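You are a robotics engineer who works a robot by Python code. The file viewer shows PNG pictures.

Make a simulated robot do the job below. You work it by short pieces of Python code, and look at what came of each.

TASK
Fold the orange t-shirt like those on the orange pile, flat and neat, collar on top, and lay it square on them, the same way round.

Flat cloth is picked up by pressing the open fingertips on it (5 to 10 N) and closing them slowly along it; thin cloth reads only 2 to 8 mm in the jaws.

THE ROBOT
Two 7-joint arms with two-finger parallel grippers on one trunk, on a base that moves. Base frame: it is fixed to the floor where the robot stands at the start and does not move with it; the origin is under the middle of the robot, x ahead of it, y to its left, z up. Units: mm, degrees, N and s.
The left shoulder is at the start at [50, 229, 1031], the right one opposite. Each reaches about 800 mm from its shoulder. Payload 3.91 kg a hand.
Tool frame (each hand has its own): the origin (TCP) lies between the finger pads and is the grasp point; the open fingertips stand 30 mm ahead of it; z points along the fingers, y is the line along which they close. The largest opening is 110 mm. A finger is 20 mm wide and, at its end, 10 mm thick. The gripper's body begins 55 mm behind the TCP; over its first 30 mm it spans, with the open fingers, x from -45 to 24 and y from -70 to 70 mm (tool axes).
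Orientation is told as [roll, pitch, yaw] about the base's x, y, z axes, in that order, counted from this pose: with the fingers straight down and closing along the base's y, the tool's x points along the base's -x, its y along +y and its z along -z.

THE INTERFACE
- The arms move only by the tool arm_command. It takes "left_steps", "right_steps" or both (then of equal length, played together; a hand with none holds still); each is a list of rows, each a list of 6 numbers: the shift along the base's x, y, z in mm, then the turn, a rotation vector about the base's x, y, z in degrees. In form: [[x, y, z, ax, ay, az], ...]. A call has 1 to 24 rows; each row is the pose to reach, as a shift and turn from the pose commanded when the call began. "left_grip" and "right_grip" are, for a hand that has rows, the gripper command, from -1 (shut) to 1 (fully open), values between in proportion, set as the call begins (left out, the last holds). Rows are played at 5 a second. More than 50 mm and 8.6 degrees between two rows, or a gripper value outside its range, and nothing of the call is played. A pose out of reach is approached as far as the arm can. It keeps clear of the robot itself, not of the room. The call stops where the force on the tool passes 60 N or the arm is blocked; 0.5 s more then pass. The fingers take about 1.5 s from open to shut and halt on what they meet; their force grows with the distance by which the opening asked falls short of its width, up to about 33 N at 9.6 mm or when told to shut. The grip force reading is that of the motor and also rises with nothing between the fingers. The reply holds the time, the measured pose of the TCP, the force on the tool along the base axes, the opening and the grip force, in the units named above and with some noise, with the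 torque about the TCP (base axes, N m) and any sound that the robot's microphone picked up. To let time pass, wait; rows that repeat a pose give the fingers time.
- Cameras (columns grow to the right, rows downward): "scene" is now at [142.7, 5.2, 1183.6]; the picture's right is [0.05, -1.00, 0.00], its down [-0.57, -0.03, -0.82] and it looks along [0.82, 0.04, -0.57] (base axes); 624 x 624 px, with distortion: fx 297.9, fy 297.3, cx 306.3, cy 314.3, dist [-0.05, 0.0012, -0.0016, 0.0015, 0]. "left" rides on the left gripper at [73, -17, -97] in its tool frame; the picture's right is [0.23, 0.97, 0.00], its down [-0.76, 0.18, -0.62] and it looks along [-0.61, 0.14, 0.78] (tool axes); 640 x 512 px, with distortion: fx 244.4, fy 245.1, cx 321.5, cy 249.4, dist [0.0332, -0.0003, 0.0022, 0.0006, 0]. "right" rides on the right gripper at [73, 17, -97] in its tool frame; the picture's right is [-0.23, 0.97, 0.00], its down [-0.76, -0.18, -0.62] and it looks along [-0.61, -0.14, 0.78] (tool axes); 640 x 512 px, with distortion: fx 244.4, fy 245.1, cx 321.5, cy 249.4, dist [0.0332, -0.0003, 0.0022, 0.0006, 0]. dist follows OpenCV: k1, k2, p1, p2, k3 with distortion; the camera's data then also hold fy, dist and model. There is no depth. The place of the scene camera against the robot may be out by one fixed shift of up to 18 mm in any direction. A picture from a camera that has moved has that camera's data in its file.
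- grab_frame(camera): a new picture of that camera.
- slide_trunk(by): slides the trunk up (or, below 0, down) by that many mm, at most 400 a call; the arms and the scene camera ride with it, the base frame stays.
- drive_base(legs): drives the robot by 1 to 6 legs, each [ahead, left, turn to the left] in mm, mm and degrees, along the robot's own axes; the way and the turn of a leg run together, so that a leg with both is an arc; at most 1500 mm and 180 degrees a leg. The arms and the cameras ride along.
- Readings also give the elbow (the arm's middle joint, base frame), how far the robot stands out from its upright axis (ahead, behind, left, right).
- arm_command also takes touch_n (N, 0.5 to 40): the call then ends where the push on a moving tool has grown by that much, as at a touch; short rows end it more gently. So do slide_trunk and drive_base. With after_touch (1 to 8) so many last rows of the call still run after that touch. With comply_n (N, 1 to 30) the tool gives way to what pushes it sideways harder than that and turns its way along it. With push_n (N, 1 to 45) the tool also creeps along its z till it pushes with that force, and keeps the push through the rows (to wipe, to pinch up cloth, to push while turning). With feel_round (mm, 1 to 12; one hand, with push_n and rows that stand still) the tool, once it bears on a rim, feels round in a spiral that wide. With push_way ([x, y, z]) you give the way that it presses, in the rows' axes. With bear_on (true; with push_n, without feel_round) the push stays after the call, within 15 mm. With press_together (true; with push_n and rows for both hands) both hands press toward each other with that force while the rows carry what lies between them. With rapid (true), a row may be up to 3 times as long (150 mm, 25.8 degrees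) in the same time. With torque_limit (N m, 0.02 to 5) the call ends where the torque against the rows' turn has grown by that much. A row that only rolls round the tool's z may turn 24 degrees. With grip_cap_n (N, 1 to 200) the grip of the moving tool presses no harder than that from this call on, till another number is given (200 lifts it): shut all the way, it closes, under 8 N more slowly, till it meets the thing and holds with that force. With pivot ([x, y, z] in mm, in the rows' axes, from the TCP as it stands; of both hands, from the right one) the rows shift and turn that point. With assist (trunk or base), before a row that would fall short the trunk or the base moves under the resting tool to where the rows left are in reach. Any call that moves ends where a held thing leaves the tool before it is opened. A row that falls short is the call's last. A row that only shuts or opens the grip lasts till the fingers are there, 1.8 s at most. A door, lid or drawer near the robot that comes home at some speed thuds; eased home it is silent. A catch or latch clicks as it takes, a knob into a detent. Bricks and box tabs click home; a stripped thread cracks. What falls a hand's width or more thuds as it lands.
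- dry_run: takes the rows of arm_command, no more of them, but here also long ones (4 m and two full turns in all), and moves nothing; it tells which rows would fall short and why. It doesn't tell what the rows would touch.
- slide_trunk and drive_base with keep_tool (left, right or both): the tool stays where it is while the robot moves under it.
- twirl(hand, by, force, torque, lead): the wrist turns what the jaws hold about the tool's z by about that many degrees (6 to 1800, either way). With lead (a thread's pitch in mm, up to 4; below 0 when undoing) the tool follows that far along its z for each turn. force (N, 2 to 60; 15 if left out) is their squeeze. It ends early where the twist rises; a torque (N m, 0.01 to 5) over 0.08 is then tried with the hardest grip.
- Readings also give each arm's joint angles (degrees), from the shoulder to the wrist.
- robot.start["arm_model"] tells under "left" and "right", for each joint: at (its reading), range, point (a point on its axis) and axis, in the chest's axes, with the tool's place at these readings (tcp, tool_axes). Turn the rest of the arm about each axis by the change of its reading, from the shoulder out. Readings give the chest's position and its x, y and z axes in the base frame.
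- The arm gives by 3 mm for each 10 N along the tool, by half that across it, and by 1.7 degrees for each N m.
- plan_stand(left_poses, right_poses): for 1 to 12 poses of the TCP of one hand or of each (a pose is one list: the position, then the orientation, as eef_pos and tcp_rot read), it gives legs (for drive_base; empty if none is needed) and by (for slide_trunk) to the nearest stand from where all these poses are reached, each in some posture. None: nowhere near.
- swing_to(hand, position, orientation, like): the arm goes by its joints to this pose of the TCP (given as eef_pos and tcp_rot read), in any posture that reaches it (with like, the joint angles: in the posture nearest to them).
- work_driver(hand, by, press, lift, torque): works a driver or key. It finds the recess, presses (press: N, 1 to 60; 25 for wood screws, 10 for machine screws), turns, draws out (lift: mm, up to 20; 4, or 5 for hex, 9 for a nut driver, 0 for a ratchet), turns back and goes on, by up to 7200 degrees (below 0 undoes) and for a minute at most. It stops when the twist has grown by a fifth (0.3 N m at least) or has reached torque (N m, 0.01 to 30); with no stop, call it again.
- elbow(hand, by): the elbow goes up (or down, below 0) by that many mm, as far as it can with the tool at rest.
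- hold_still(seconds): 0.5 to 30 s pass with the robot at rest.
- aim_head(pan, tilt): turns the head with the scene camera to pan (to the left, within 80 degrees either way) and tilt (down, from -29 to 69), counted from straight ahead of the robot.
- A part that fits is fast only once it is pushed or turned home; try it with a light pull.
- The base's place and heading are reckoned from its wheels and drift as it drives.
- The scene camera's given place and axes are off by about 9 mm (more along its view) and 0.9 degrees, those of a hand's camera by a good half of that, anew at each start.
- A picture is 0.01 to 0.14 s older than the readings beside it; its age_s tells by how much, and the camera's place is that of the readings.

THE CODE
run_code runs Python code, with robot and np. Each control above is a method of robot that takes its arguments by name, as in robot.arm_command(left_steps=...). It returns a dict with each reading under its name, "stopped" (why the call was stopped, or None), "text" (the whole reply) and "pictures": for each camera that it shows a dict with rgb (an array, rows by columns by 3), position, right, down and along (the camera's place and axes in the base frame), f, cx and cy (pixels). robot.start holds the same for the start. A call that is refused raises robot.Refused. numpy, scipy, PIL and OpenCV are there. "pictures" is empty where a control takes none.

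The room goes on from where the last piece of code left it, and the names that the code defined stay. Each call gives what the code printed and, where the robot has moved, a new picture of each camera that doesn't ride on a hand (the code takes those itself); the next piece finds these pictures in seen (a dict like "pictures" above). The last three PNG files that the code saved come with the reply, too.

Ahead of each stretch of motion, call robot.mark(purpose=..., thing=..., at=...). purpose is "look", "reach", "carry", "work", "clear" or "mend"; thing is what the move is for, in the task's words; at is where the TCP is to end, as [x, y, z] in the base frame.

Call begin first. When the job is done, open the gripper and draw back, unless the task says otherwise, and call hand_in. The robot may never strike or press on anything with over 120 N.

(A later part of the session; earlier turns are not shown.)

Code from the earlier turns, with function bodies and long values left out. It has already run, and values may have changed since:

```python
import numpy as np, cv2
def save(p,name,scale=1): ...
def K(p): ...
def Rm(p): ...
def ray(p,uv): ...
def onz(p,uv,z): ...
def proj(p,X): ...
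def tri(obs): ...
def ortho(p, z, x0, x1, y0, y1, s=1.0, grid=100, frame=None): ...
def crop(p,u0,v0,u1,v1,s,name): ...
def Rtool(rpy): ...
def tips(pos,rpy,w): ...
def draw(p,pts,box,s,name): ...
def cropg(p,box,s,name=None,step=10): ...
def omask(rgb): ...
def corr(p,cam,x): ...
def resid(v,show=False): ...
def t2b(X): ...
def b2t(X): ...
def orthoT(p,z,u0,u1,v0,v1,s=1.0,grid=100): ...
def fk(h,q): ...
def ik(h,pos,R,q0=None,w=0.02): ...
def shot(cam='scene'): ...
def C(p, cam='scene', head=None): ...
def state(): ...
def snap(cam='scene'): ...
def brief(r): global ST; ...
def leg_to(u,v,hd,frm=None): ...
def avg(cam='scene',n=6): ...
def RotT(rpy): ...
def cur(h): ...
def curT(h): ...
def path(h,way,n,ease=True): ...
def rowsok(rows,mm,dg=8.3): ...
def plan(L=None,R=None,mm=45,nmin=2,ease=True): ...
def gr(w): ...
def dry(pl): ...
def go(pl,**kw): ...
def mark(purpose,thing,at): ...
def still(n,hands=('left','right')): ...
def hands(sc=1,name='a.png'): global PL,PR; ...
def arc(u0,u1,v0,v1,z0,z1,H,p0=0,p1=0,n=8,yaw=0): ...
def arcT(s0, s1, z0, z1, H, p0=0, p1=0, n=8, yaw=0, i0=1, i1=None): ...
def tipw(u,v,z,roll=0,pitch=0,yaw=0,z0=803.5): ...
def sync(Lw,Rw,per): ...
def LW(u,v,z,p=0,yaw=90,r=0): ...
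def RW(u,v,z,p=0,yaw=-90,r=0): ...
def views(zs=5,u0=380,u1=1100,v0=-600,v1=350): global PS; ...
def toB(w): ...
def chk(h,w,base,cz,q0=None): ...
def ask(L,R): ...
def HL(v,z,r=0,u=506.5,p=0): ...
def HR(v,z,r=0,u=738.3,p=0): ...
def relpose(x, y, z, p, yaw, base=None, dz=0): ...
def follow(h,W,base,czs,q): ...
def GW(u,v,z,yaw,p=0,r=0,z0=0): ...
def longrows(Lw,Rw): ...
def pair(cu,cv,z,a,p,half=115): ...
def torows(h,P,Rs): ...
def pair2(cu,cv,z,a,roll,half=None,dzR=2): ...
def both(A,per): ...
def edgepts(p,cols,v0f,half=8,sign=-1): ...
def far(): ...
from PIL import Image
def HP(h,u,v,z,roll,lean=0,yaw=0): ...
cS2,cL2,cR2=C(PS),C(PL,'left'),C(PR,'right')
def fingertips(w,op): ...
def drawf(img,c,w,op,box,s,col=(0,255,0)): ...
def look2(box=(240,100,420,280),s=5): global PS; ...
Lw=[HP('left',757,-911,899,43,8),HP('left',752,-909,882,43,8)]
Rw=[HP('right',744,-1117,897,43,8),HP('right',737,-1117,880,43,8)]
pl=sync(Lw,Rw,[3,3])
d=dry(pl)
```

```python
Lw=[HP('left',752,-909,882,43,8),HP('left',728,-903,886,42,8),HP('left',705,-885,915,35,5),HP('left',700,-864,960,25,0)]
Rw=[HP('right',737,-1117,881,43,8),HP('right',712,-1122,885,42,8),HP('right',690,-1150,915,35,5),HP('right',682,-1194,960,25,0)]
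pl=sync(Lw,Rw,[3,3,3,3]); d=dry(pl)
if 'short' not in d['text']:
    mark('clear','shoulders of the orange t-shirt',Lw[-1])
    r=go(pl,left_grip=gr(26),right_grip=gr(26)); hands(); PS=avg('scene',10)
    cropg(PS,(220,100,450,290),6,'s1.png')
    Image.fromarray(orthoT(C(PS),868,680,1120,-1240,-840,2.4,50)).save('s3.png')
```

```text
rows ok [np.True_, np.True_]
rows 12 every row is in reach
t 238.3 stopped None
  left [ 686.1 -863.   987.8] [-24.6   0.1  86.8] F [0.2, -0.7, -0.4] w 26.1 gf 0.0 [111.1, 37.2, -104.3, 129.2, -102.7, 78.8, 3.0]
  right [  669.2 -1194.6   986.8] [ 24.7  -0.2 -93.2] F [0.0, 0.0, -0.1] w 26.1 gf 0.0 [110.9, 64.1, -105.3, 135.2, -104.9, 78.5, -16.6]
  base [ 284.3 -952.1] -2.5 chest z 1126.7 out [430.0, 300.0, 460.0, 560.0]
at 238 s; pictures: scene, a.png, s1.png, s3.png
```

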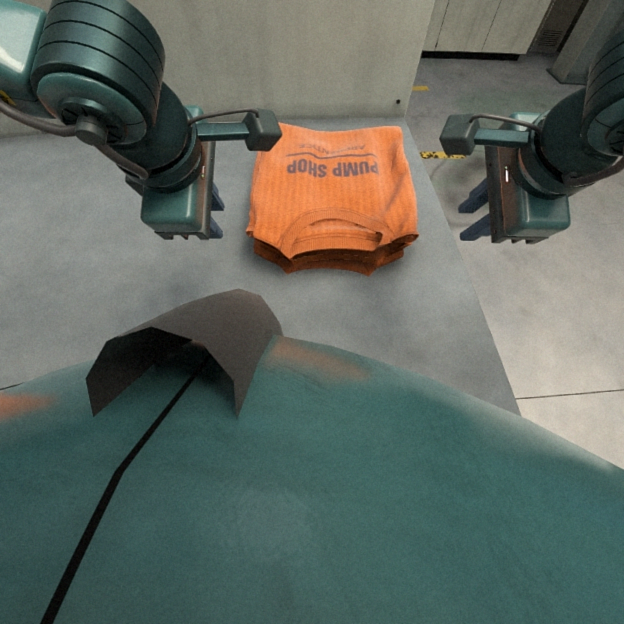

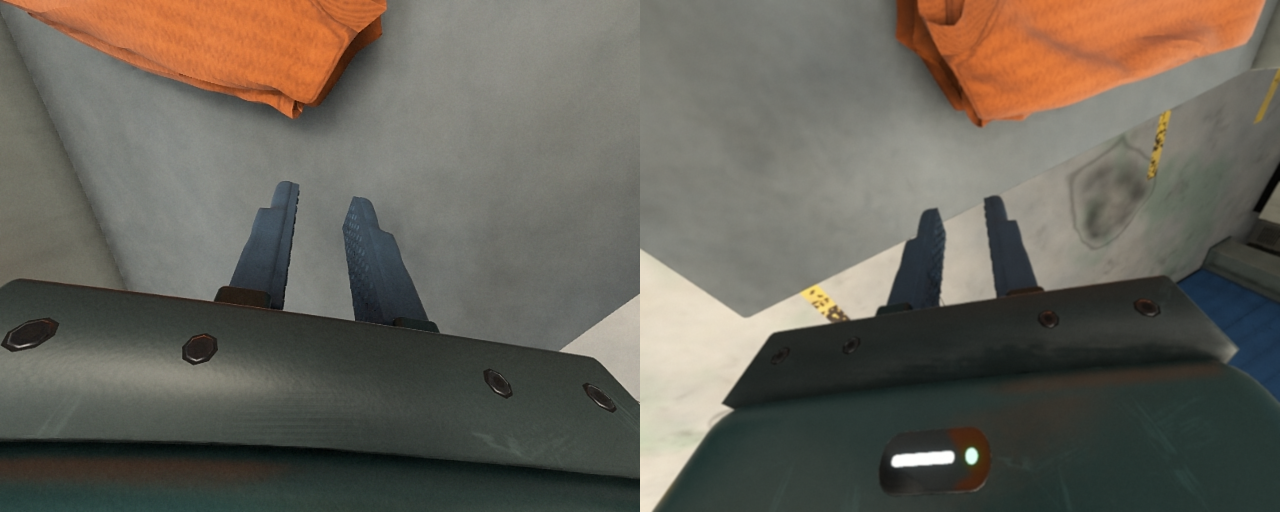

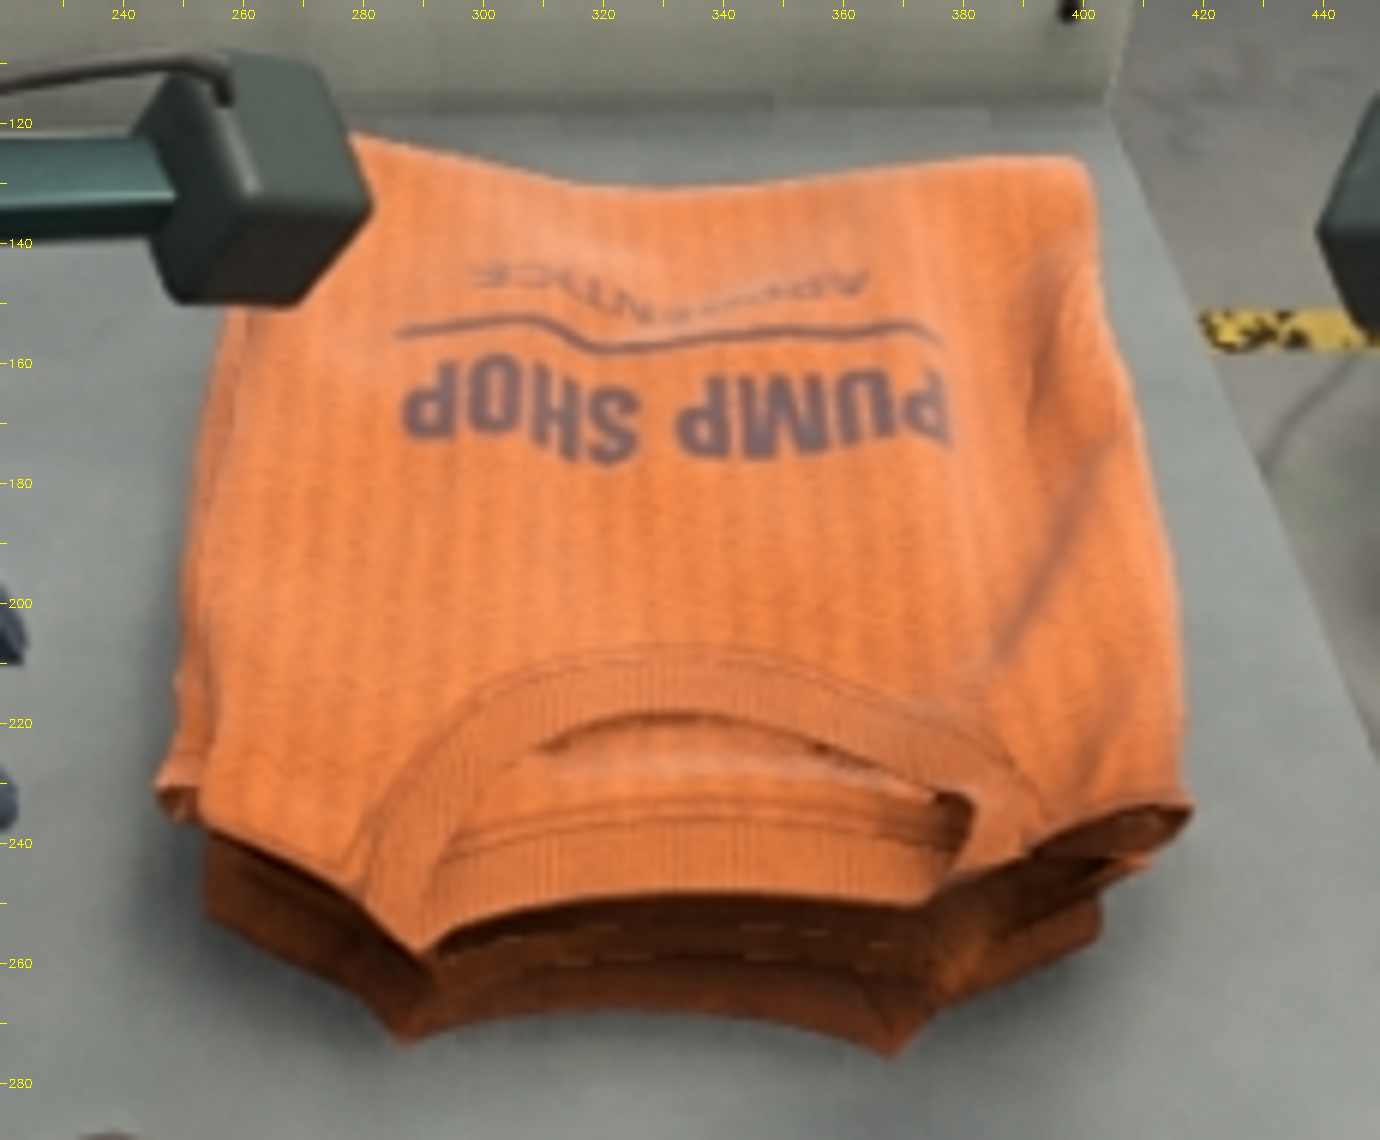

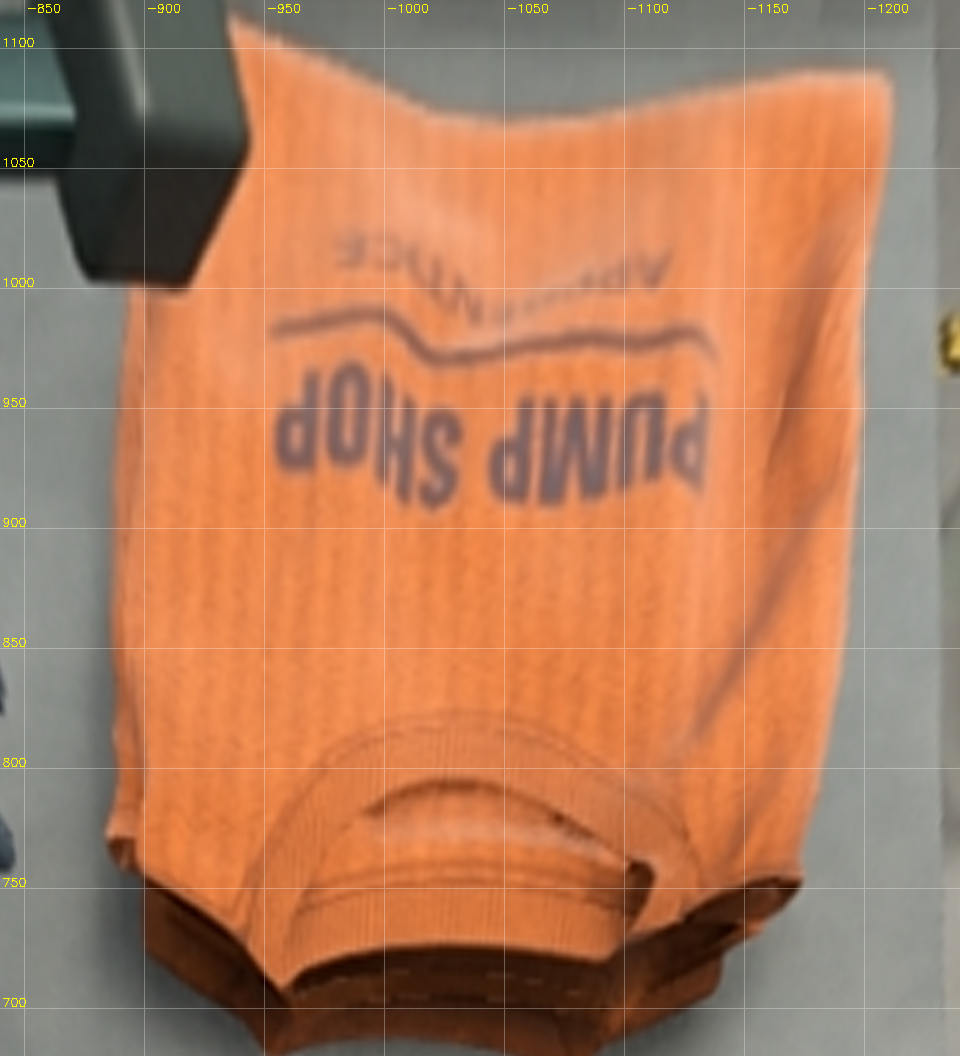

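```python
PL=avg('left',8); PR=avg('right',8)
a=cropg(PL,(0,0,400,130),4); b=cropg(PR,(240,0,640,130),4)
Image.fromarray(np.vstack([a,b])).save('s2.png')
cS4,cL4,cR4=C(PS),C(PL,'left'),C(PR,'right')
X,e=tri([(cS4,(400,127)),(cR4,(608,43))]); print(b2t(X),e)
for px in [(266,120),(330,131),(399,126)]:
    print(px,[np.round(b2t(onz(cS4,px,z)[0]),0).tolist() for z in (860,870,880,890,900,910,920)])
```

```text
[ 1084.08 -1211.64   869.86] [array([ 0.4, -0.9]), array([-2.1, -0.3])]
(266, 120) [[1138.0, -906.0, 860.0], [1118.0, -908.0, 870.0], [1098.0, -910.0, 880.0], [1079.0, -911.0, 890.0], [1059.0, -913.0, 900.0], [1039.0, -915.0, 910.0], [1019.0, -917.0, 920.0]]
(330, 131) [[1084.0, -1053.0, 860.0], [1066.0, -1051.0, 870.0], [1048.0, -1048.0, 880.0], [1029.0, -1046.0, 890.0], [1011.0, -1044.0, 900.0], [993.0, -1042.0, 910.0], [975.0, -1039.0, 920.0]]
(399, 126) [[1103.0, -1215.0, 860.0], [1084.0, -1208.0, 870.0], [1065.0, -1202.0, 880.0], [1047.0, -1195.0, 890.0], [1028.0, -1189.0, 900.0], [1009.0, -1182.0, 910.0], [990.0, -1176.0, 920.0]]
at 238 s; pictures: s2.png
```

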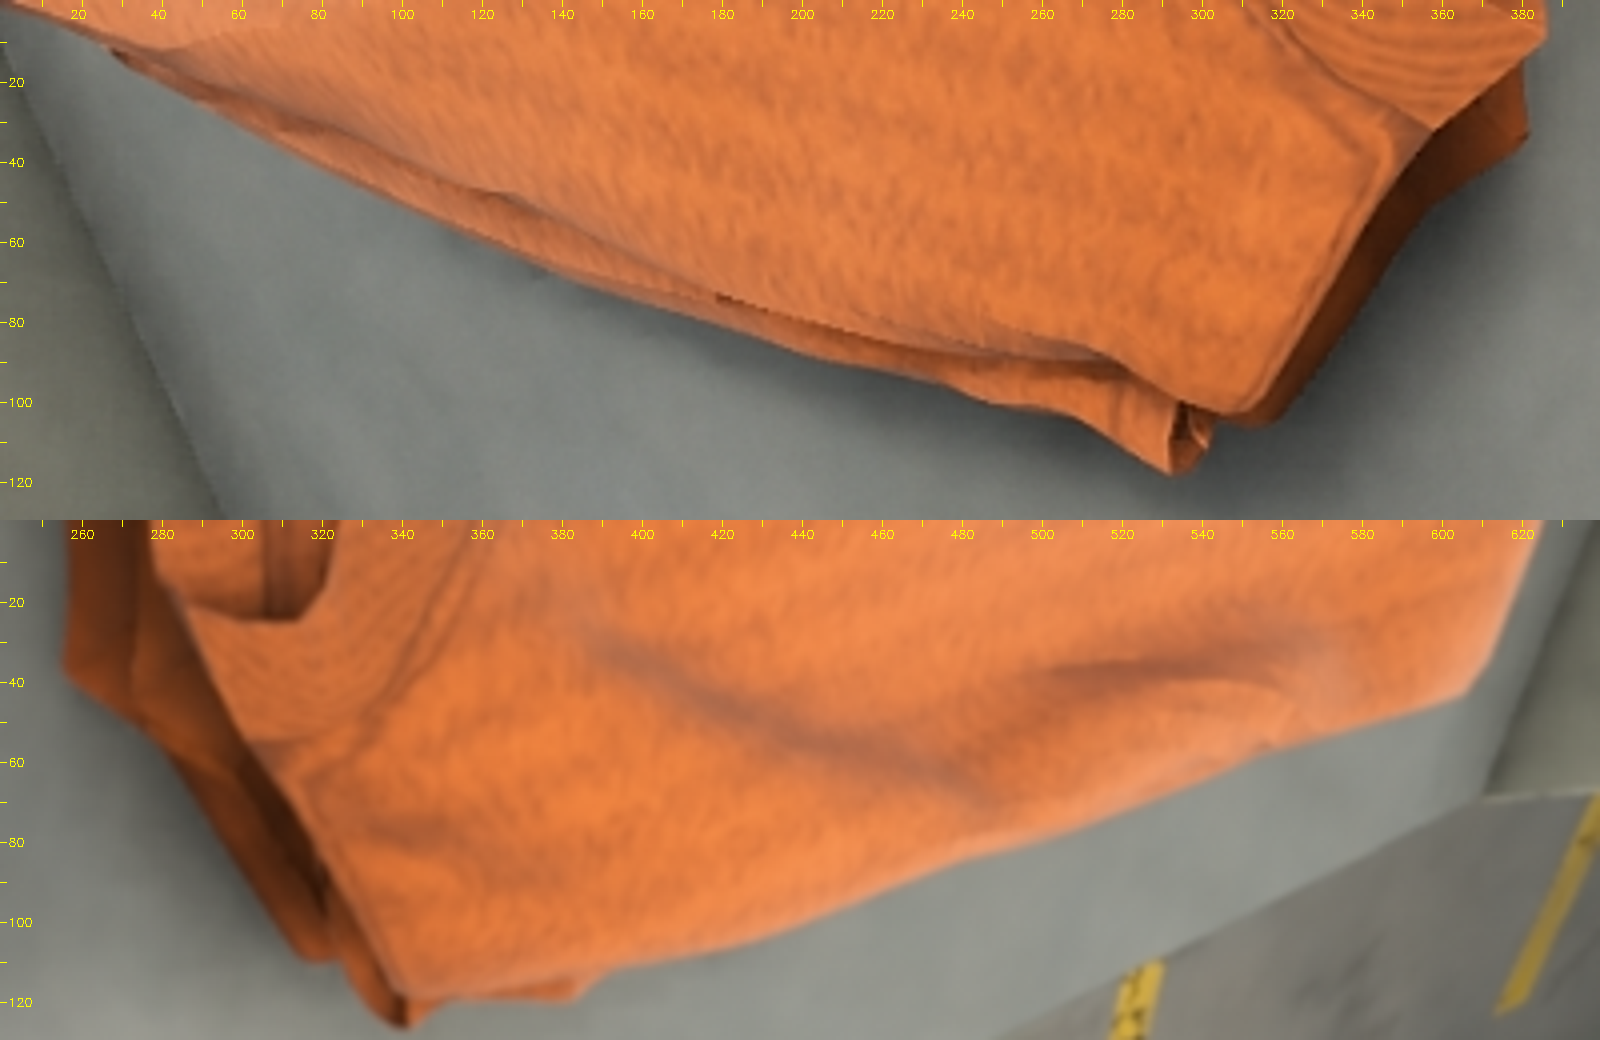

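```python
def movecam(c,now,then):
    Rn=RotT(now[3:]); Rt=RotT(then[3:]); D=Rt*Rn.inv()
    c2=dict(c); c2['position']=t2b(np.array(then[:3]))+D.apply(np.array(c['position'])-t2b(np.array(now[:3])))
    for k in ('right','down','along'): c2[k]=D.apply(np.array(c[k]))
    return c2
nowL=[686.1,-863,987.8,-24.6,.1,86.8]; nowR=[669.2,-1194.6,986.8,24.7,-.2,-93.2]
cLp=movecam(cL4,nowL,[732.4,-903.8,903.2,-43.8,5.8,81.4]); cRp=movecam(cR4,nowR,[717,-1119.7,902,43.6,6,-87.5])
print(b2t(cLp['position']),b2t(cRp['position']))
X,e=tri([(cS4,(266,120)),(cLp,(88,106))]); print('L',b2t(X),e)
X,e=tri([(cS4,(400,126)),(cRp,(525,171))]); print('R',b2t(X),e)
X,e=tri([(cR4,(607,41)),(cRp,(525,171))]); print('R',b2t(X),e)
# before the pull
X,e=tri([(cS2,(264,119)),(cL2,(120,123))]); print('L0',b2t(X),e)
X,e=tri([(cS2,(396,123)),(cR2,(499,158))]); print('R0',b2t(X),e)
```

```text
[ 676.52 -948.26  977.54] [  658.8  -1055.88   990.45]
L [1040.64 -913.62  909.14] [array([-0.5,  0.1]), array([-0.4, -1.3])]
R [ 1009.46 -1187.39   908.95] [array([1.4, 0.4]), array([ 1.1, -2.7])]
R [ 1011.8  -1193.22   906.62] [array([ 3. , -2.7]), array([-1.6,  1.5])]
L0 [1037.37 -909.57  911.55] [array([-0.8,  0.3]), array([-0.9, -1.7])]
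R0 [ 1008.81 -1179.07   913.75] [array([2.1, 0.7]), array([ 1.7, -4.1])]
at 238 s; pictures: none, as the robot has not moved
```

```python
for roll in (40,46,52):
  for lean in (0,12):
    Lw=[HP('left',850,-900,965,roll-8,lean),HP('left',1020,-928,940,roll,lean),HP('left',1035,-928,865,roll,lean)]
    Rw=[HP('right',840,-1180,965,roll-8,lean),HP('right',1005,-1175,940,roll,lean),HP('right',1020,-1175,865,roll,lean)]
    print(roll,lean); d=dry(sync(Lw,Rw,[5,5,3]))
```

```text
40 0
rows ok [np.True_, np.True_]
rows 13 every row is in reach
40 12
rows ok [np.True_, np.True_]
rows 13 every row is in reach
46 0
rows ok [np.True_, np.True_]
rows 13 every row is in reach
46 12
rows ok [np.True_, np.True_]
rows 13 every row is in reach
52 0
rows ok [np.True_, np.True_]
rows 13 every row is in reach
52 12
rows ok [np.True_, np.True_]
rows 13 every row is in reach
at 238 s; pictures: scene
```

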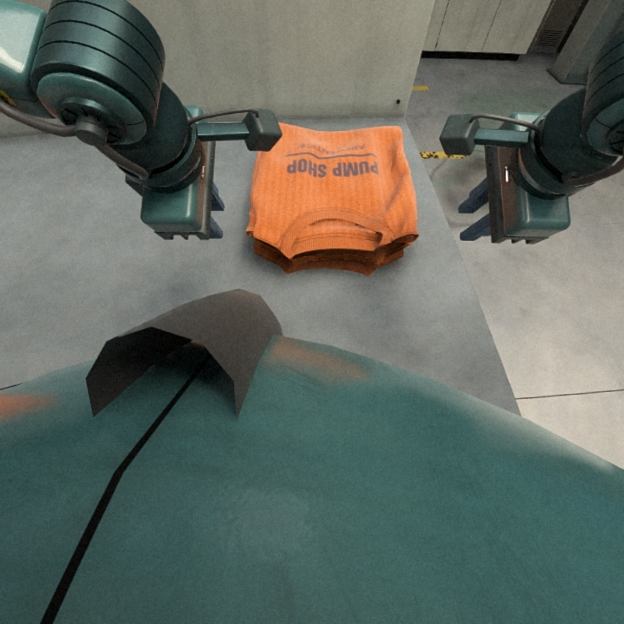

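```python
Lw=[HP('left',850,-900,965,32,0),HP('left',1015,-928,942,40,0)]
Rw=[HP('right',840,-1180,965,32,0),HP('right',1000,-1175,942,40,0)]
mark('reach','far corners of the folded orange t-shirt',Lw[-1])
r=go(sync(Lw,Rw,[5,6]),left_grip=gr(4),right_grip=gr(4))
hands(); PS=avg('scene',10); cropg(PS,(220,80,450,290),5,'s1.png')
cS5,cL5,cR5=C(PS),C(PL,'left'),C(PR,'right'); PL5,PR5=PL,PR
a=cropg(PL,(160,0,520,300),3); b=cropg(PR,(120,0,480,300),3)
Image.fromarray(np.hstack([a,b])).save('s2.png')
```

```text
rows ok [np.True_, np.True_]
t 240.9 stopped None
  left [ 996.  -927.1  964.5] [-40.1  -0.3  86.8] F [0.3, -1.1, -0.6] w 4.3 gf 0.1 [94.9, 6.9, -104.7, 51.9, -109.7, 55.2, -34.8]
  right [  980.9 -1172.9   965.2] [ 39.8   0.  -93.2] F [-0.8, -0.3, -0.1] w 4.0 gf 0.1 [95.5, 26.6, -103.5, 64.4, -109.9, 52.5, -41.0]
  base [ 284.3 -952.1] -2.5 chest z 1125.0 out [740.0, 300.0, 320.0, 420.0]
at 241 s; pictures: scene, a.png, s1.png
```

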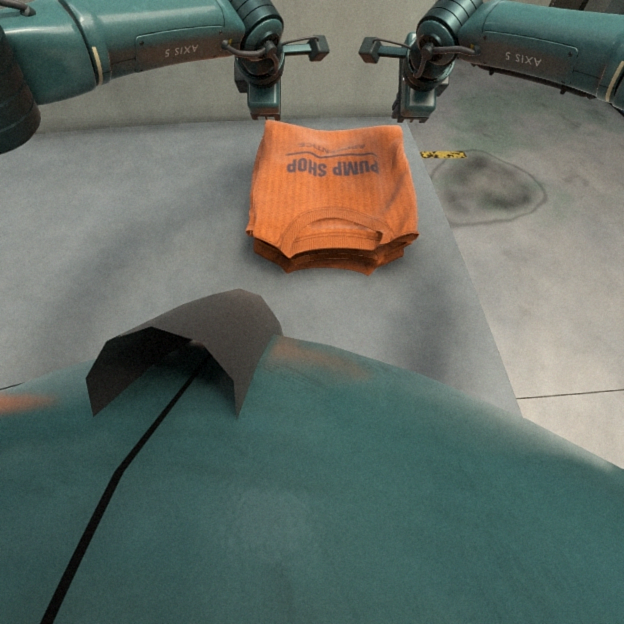

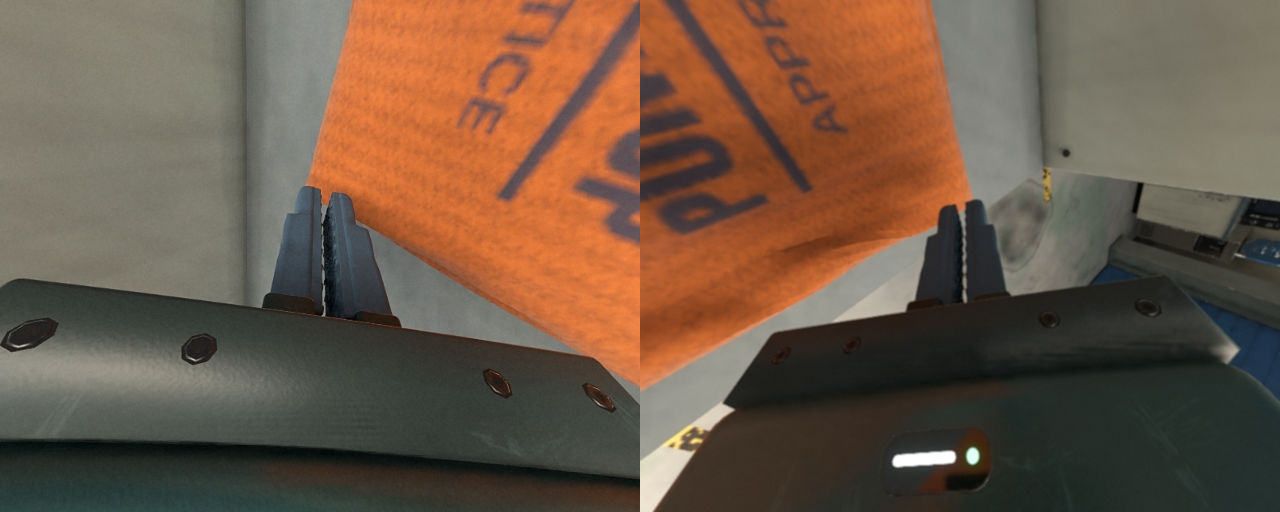

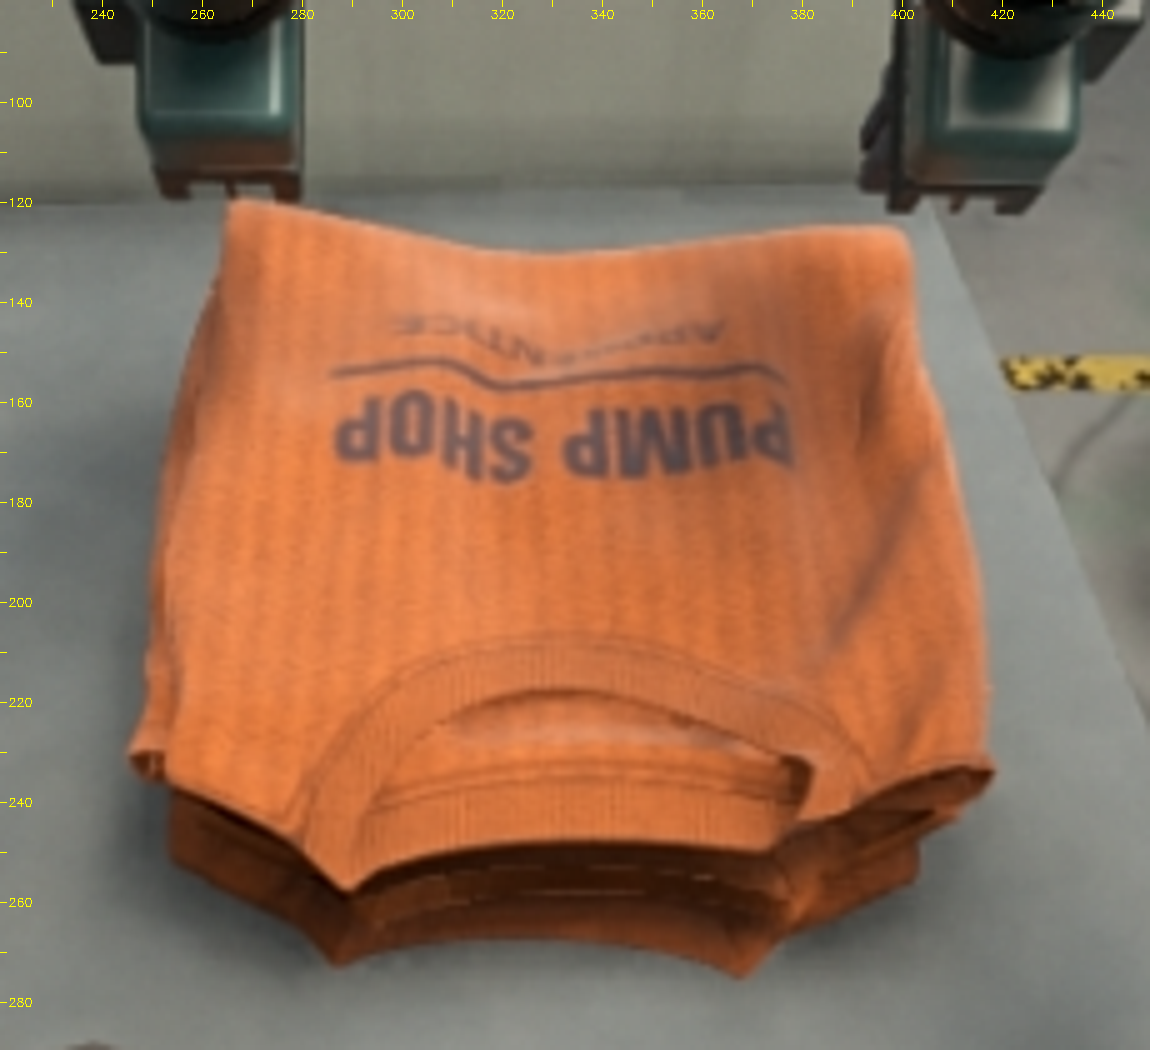

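```python
Q={'lineL':[(cS5,(285.5,154.5)),(cL5,(503,197))],
'P_foot_L':[(cS5,(294.5,158.5)),(cL5,(576,184))],
'E':[(cS5,(298.5,145)),(cL5,(475,130))],
'cornerL':[(cS5,(266,119.5)),(cL5,(306,187))],
'lineR':[(cS5,(376.5,156)),(cR5,(167,189))],
'A':[(cS5,(363.5,145)),(cR5,(190,130))],
'P_foot_R':[(cS5,(376,161)),(cR5,(124,198))],
'cornerR':[(cS5,(400,126)),(cR5,(333,208))]}
for k,o in Q.items():
    X,e=tri(o); print(k,np.round(b2t(X),1),[x.tolist() for x in e])
X,e=tri([(cLp,(88,106)),(cL5,(306,187))]); print('cL hand only',b2t(X),e)
X,e=tri([(cRp,(525,171)),(cR5,(333,208))]); print('cR hand only',b2t(X),e)
for c,pxs in ((cL5,[(306,187),(330,100),(352,0),(400,245),(500,305),(600,360)]),(cR5,[(333,208),(315,120),(292,0),(240,250),(100,335)])):
    for px in pxs: print(px,[np.round(b2t(onz(c,px,z)[0]),0).tolist() for z in (870,885,900)])
```

```text
lineL [ 945.4 -952.1  891.3] [[-0.8, -0.2], [2.4, -2.8]]
P_foot_L [ 927.2 -967.6  894.4] [[-1.6, -0.2], [7.0, -7.1]]
E [ 970.  -976.5  895. ] [[-1.4, -0.1], [4.0, -6.5]]
cornerL [1056.7 -913.1  901. ] [[-0.2, -0.2], [0.5, -0.6]]
lineR [  940.6 -1131.3   887.7] [[1.0, -0.1], [-1.8, -3.2]]
A [  966.9 -1109.1   894.1] [[1.2, 0.0], [-2.0, -5.2]]
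P_foot_R [  921.8 -1126.4   889.4] [[0.7, -0.1], [-1.7, -2.6]]
cornerR [ 1036.3 -1197.3   896.5] [[1.9, -1.2], [-2.9, -4.0]]
cL hand only [1054.08 -912.86  905.64] [array([ 0.7, -1.7]), array([-1.2,  2.4])]
cR hand only [ 1034.18 -1199.2    902.3 ] [array([-0.2, -0.6]), array([0.3, 0.9])]
(306, 187) [[1082.0, -896.0, 870.0], [1070.0, -904.0, 885.0], [1058.0, -912.0, 900.0]]
(330, 100) [[1072.0, -966.0, 870.0], [1061.0, -968.0, 885.0], [1050.0, -970.0, 900.0]]
(352, 0) [[1069.0, -1017.0, 870.0], [1058.0, -1014.0, 885.0], [1047.0, -1011.0, 900.0]]
(400, 245) [[984.0, -889.0, 870.0], [981.0, -898.0, 885.0], [977.0, -907.0, 900.0]]
(500, 305) [[913.0, -885.0, 870.0], [916.0, -894.0, 885.0], [919.0, -903.0, 900.0]]
(600, 360) [[865.0, -885.0, 870.0], [872.0, -894.0, 885.0], [880.0, -903.0, 900.0]]
(333, 208) [[1056.0, -1221.0, 870.0], [1046.0, -1210.0, 885.0], [1036.0, -1200.0, 900.0]]
(315, 120) [[1062.0, -1141.0, 870.0], [1051.0, -1137.0, 885.0], [1041.0, -1133.0, 900.0]]
(292, 0) [[1068.0, -1073.0, 870.0], [1057.0, -1075.0, 885.0], [1046.0, -1077.0, 900.0]]
(240, 250) [[958.0, -1202.0, 870.0], [956.0, -1193.0, 885.0], [954.0, -1184.0, 900.0]]
(100, 335) [[858.0, -1197.0, 870.0], [864.0, -1188.0, 885.0], [871.0, -1180.0, 900.0]]
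at 241 s; pictures: none, as the robot has not moved
```

```python
Lw=[HP('left',1034,-930,910,38,0)]; Rw=[HP('right',1018,-1176,908,38,0)]
mark('work','far corners of the folded orange t-shirt',HP('left',1042,-930,868,38,0))
r=go(sync(Lw,Rw,[2]))
Lw=[HP('left',1044,-930,866,38,0)]; Rw=[HP('right',1028,-1177,864,38,0)]
pl=sync(Lw,Rw,[8])
r=go(pl,touch_n=5)
hands(); PS=avg('scene',10); cropg(PS,(220,80,450,290),5,'s1.png')
```

```text
rows ok [np.True_, np.True_]
t 242.0 stopped None
  left [1015.3 -929.3  933.5] [-38.2   0.1  86.7] F [0.4, -0.9, -0.5] w 4.3 gf 0.1 [90.0, 0.8, -103.1, 37.4, -106.1, 52.5, -44.0]
  right [  998.5 -1175.2   931. ] [ 38.2   0.  -93.3] F [-0.4, -0.2, 0.1] w 4.0 gf 0.1 [91.2, 22.2, -102.9, 54.5, -107.3, 49.8, -46.6]
  base [ 284.3 -952.1] -2.5 chest z 1125.0 out [760.0, 300.0, 300.0, 390.0]
rows ok [np.True_, np.True_]
t 244.2 stopped stopped in row 7 (right hand): the force on the tool changed by as much as was asked; the commanded pose now lies on the row's line, as far along as the tool got
  left [1022.8 -928.9  903.3] [-38.2   0.1  86.8] F [-0.1, -1.6, 1.3] w 4.3 gf 0.0 [86.0, -2.9, -102.8, 28.7, -105.4, 49.1, -48.3]
  right [ 1006.6 -1175.4   903.6] [ 38.4  -0.1 -93.4] F [-0.6, -0.4, 3.0] w 4.0 gf 0.1 [87.9, 19.6, -102.8, 49.0, -107.4, 46.8, -48.4]
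  base [ 284.3 -952.1] -2.5 chest z 1124.9 out [760.0, 300.0, 300.0, 380.0]
at 244 s; pictures: scene, a.png, s1.png
```

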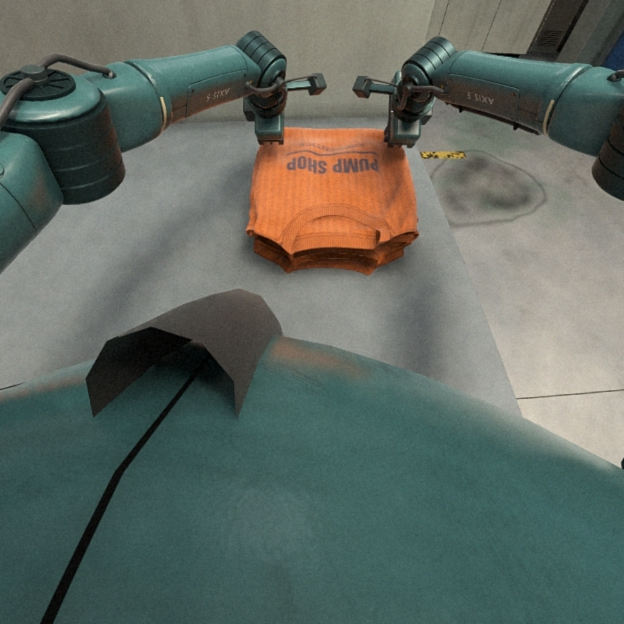

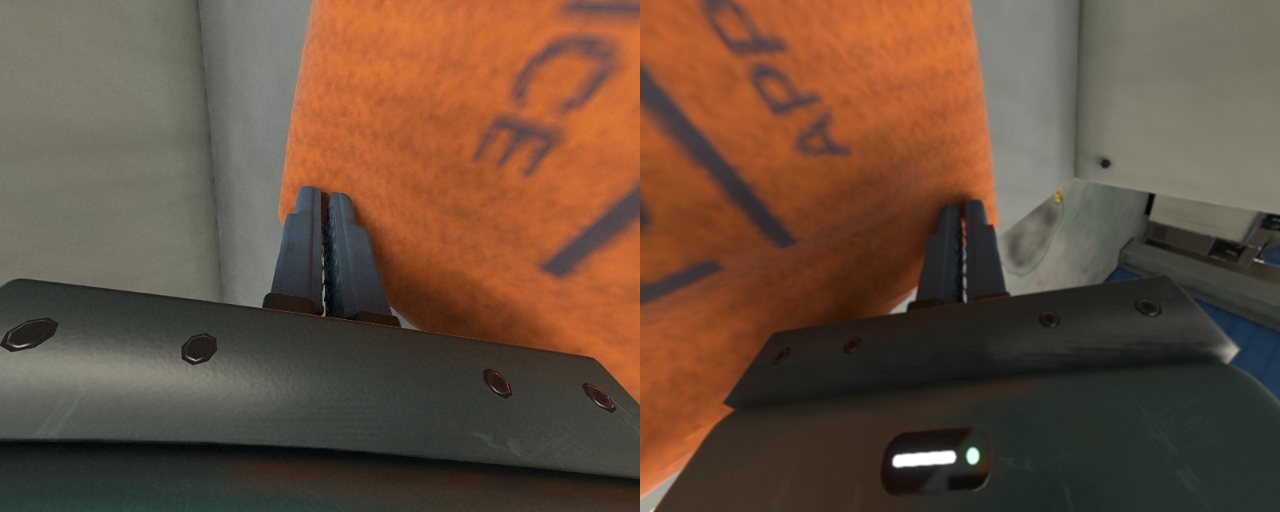

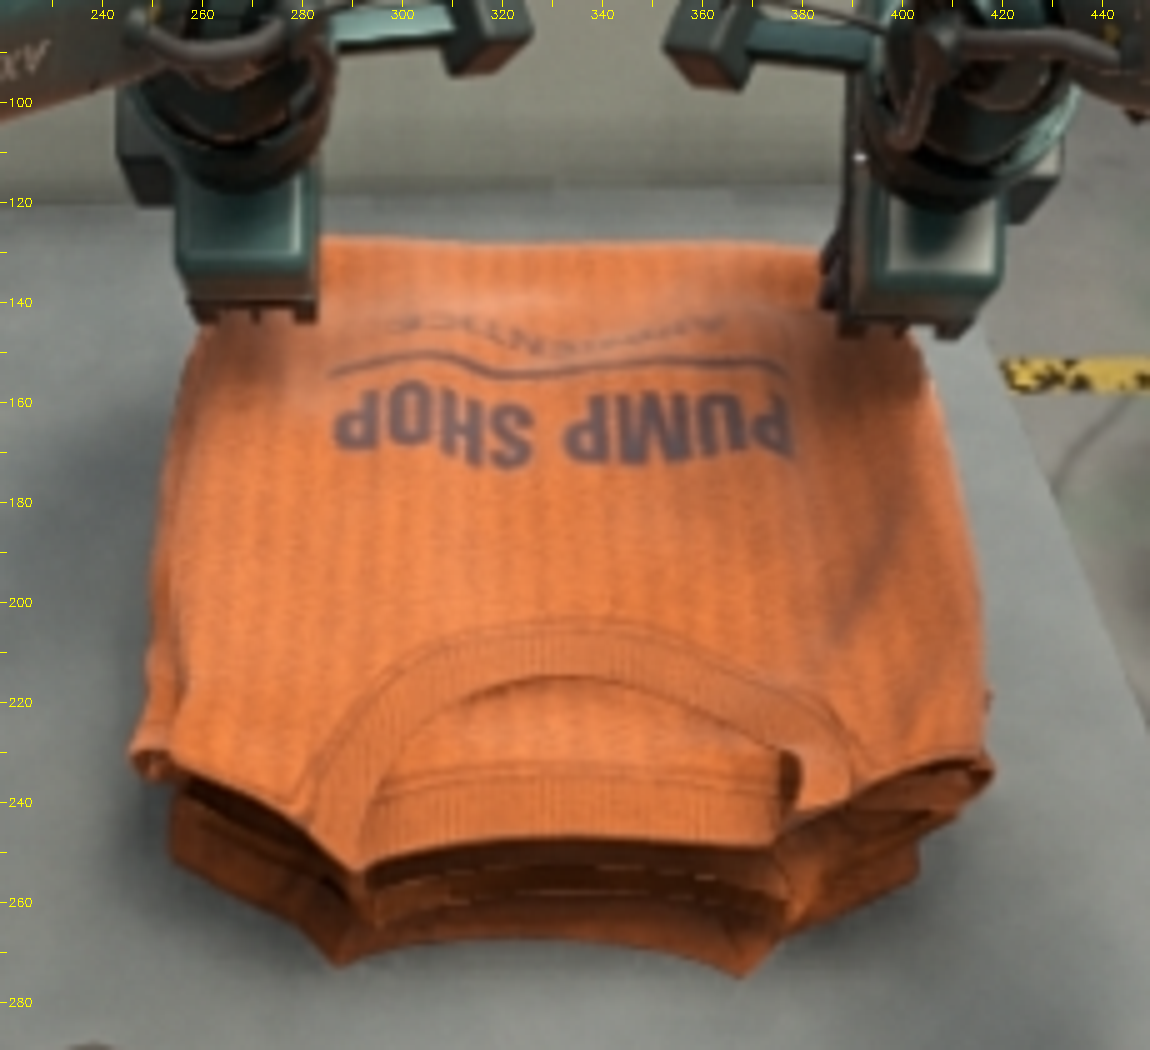

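```python
Lw=[HP('left',1042,-930,874,38,0),HP('left',1038,-930,900,38,0),HP('left',1015,-928,942,40,0)]
Rw=[HP('right',1025,-1176,879,38,0),HP('right',1022,-1176,902,38,0),HP('right',1000,-1175,942,40,0)]
mark('clear','far corners of the folded orange t-shirt',Lw[-1])
r=go(sync(Lw,Rw,[2,2,3]))
hands(); PS=avg('scene',10); cropg(PS,(220,80,450,290),5,'s1.png')
Image.fromarray(orthoT(C(PS),880,680,1120,-1240,-840,2.4,50)).save('s3.png')
```

```text
rows ok [np.True_, np.True_]
t 246.2 stopped None
  left [ 995.5 -925.8  964.6] [-39.8   0.   86.8] F [0.3, -1.0, -0.7] w 4.3 gf 0.1 [95.0, 7.2, -104.4, 52.2, -109.5, 55.4, -35.0]
  right [  980.6 -1174.2   963.2] [ 39.6  -0.1 -92.9] F [-0.2, -0.3, -0.3] w 4.0 gf 0.1 [95.0, 26.9, -102.8, 64.3, -109.9, 52.7, -42.0]
  base [ 284.3 -952.1] -2.5 chest z 1125.0 out [740.0, 300.0, 320.0, 420.0]
at 246 s; pictures: scene, a.png, s1.png, s3.png
```

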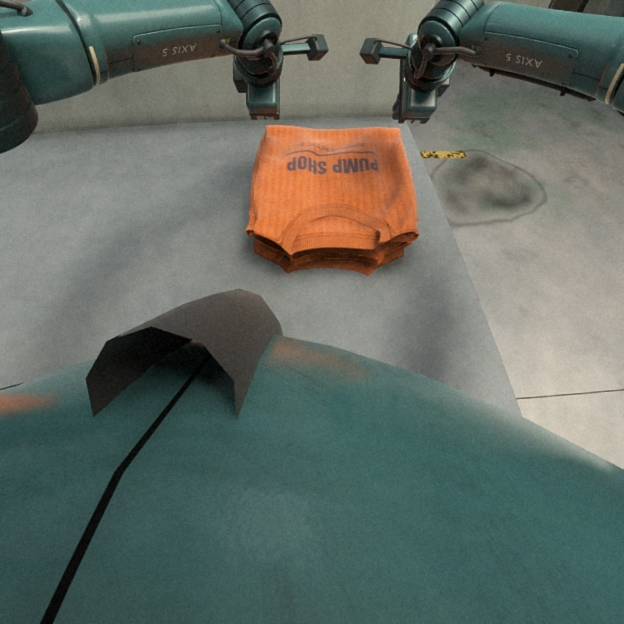

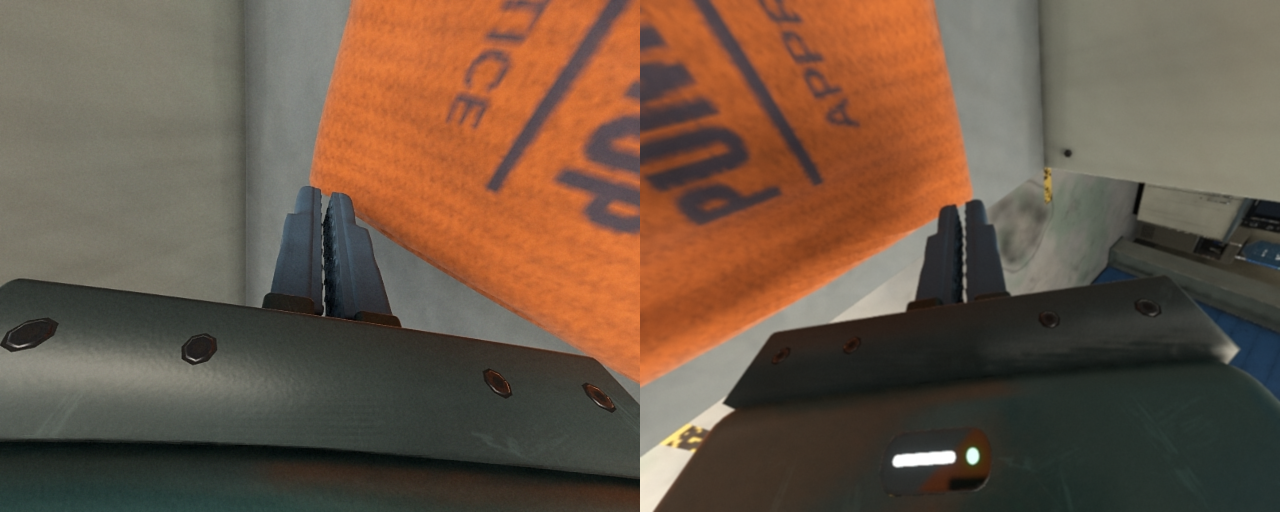

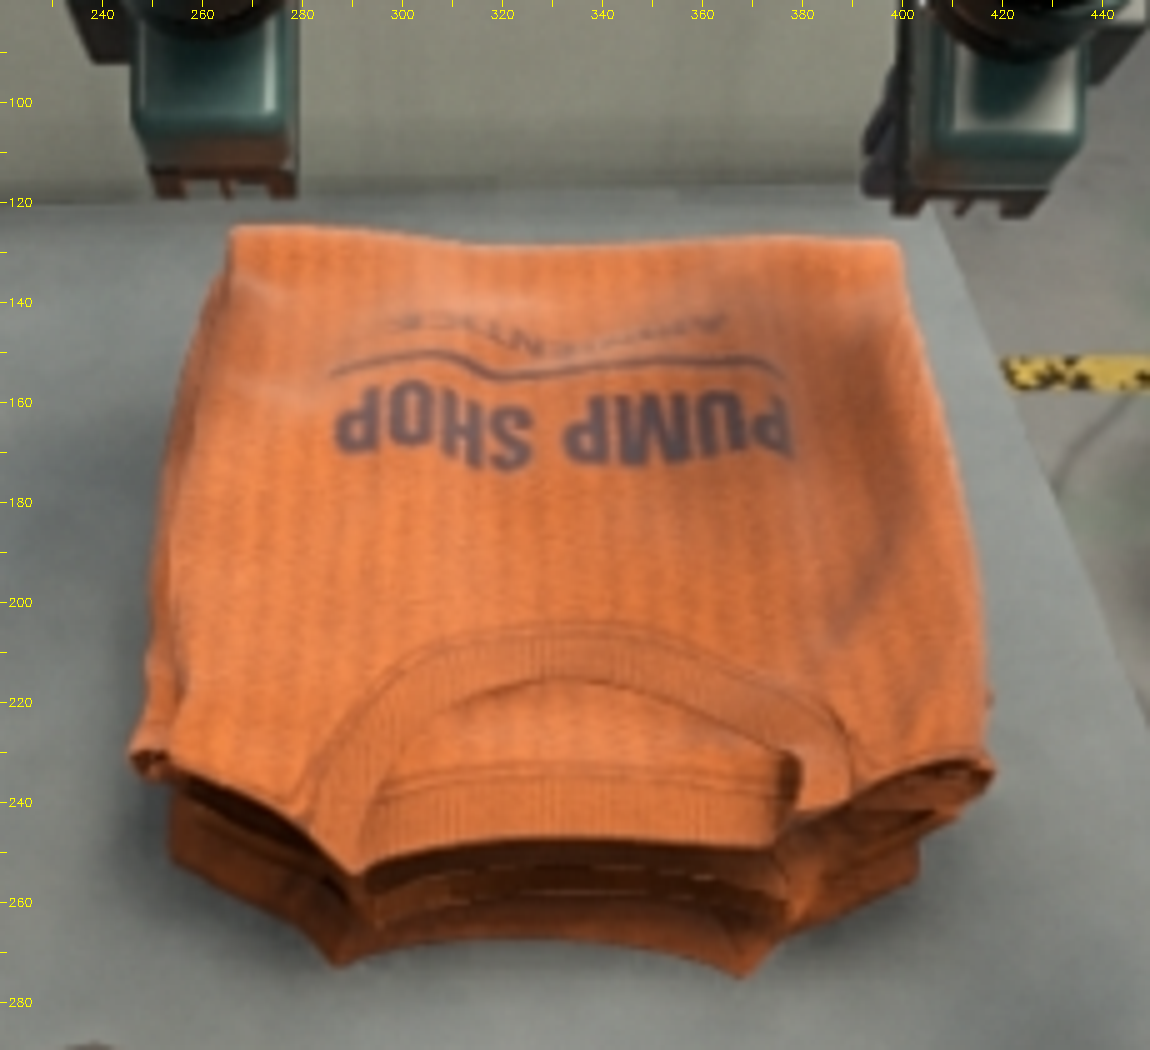

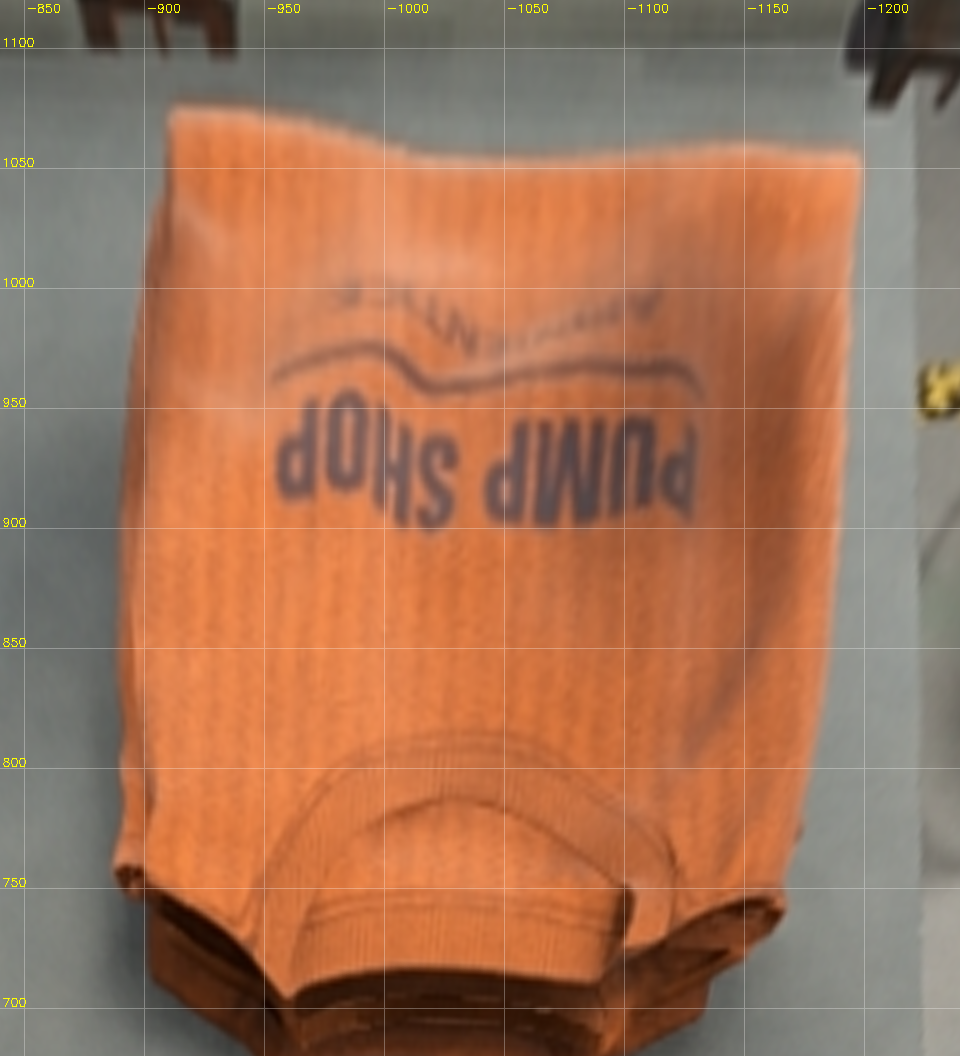

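```python
cS6,cL6,cR6=C(PS),C(PL,'left'),C(PR,'right')
def dense(cA,pA,cB,pB,us,vs,zs,win=14):
    # plane sweep between two cameras, NCC on the print
    import scipy.ndimage as nd
    U,V=np.meshgrid(us,vs,indexing='ij'); best=[]
    gA=pA['rgb'][...,0].astype(np.float32); gB=cv2.GaussianBlur(pB['rgb'][...,0].astype(np.float32),(0,0),2)
    o=t2b(np.array([0,0,0.])); ex=t2b(np.array([1,0,0.]))-o; ey=t2b(np.array([0,1,0.]))-o
    for z in zs:
        P=o+U.reshape(-1,1)*ex+V.reshape(-1,1)*ey+np.array([0,0,z])
        a=proj(cA,P).reshape(*U.shape,2).astype(np.float32); b=proj(cB,P).reshape(*U.shape,2).astype(np.float32)
        A=cv2.remap(gA,a[...,0],a[...,1],cv2.INTER_LINEAR); B=cv2.remap(gB,b[...,0],b[...,1],cv2.INTER_LINEAR)
        f=lambda x: nd.gaussian_filter(x,win/2)
        ma,mb=f(A),f(B); n=(f(A*B)-ma*mb)/np.sqrt((f(A*A)-ma**2+4)*(f(B*B)-mb**2+4)); best.append(n)
    best=np.array(best); return zs[best.argmax(0)],best.max(0)
us=np.arange(880,1020,1.); vs=np.arange(-930,-1150,-1.); zs=np.arange(865,915,1.)
for nm,c,p in (('L',cL6,PL),('R',cR6,PR)):
    Z,S=dense(cS6,PS,c,p,us,vs,zs,20)
    print(nm,'   ',vs[10::20])
    for i in range(130,10,-15): print(us[i],[int(z) if s>.6 else '-' for z,s in zip(Z[i,10::20],S[i,10::20])])
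X,e=tri([(cS6,(266,125)),(cL6,(309,188))]); print('cL',b2t(X),e)
X,e=tri([(cS6,(398.5,128)),(cR6,(333,205))]); print('cR',b2t(X),e)
```

```text
L     [ -940.  -960.  -980. -1000. -1020. -1040. -1060. -1080. -1100. -1120. -1140.]
1010.0 [904, '-', '-', '-', '-', '-', '-', '-', '-', '-', '-']
995.0 ['-', '-', 891, '-', '-', '-', '-', '-', '-', '-', '-']
980.0 ['-', '-', '-', '-', '-', '-', '-', '-', '-', '-', '-']
965.0 ['-', '-', 894, '-', '-', '-', '-', '-', '-', '-', '-']
950.0 [889, '-', 894, '-', '-', '-', '-', '-', '-', '-', '-']
935.0 [890, '-', '-', '-', '-', '-', '-', '-', '-', '-', '-']
920.0 [892, 899, '-', '-', '-', '-', '-', '-', '-', '-', '-']
905.0 ['-', 901, '-', '-', '-', '-', '-', '-', '-', '-', '-']
R     [ -940.  -960.  -980. -1000. -1020. -1040. -1060. -1080. -1100. -1120. -1140.]
1010.0 ['-', '-', '-', '-', '-', '-', '-', '-', 877, 887, 897]
995.0 ['-', '-', '-', '-', '-', '-', '-', '-', 890, 892, 900]
980.0 ['-', '-', '-', '-', '-', '-', '-', '-', 891, 906, 906]
965.0 ['-', '-', '-', '-', '-', '-', '-', '-', 875, 892, '-']
950.0 ['-', '-', '-', '-', '-', '-', '-', '-', 892, 892, '-']
935.0 ['-', '-', '-', '-', '-', '-', '-', '-', 891, '-', '-']
920.0 ['-', '-', '-', '-', '-', '-', '-', '-', '-', '-', '-']
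905.0 ['-', '-', '-', '-', '-', '-', '-', '-', '-', '-', '-']
cL [1060.2  -909.63  889.43] [array([-1.2, -1. ]), array([ 2.7, -3. ])]
cR [ 1038.54 -1196.69   891.35] [array([ 2.3, -1.4]), array([-3.5, -5. ])]
at 246 s; pictures: none, as the robot has not moved
```

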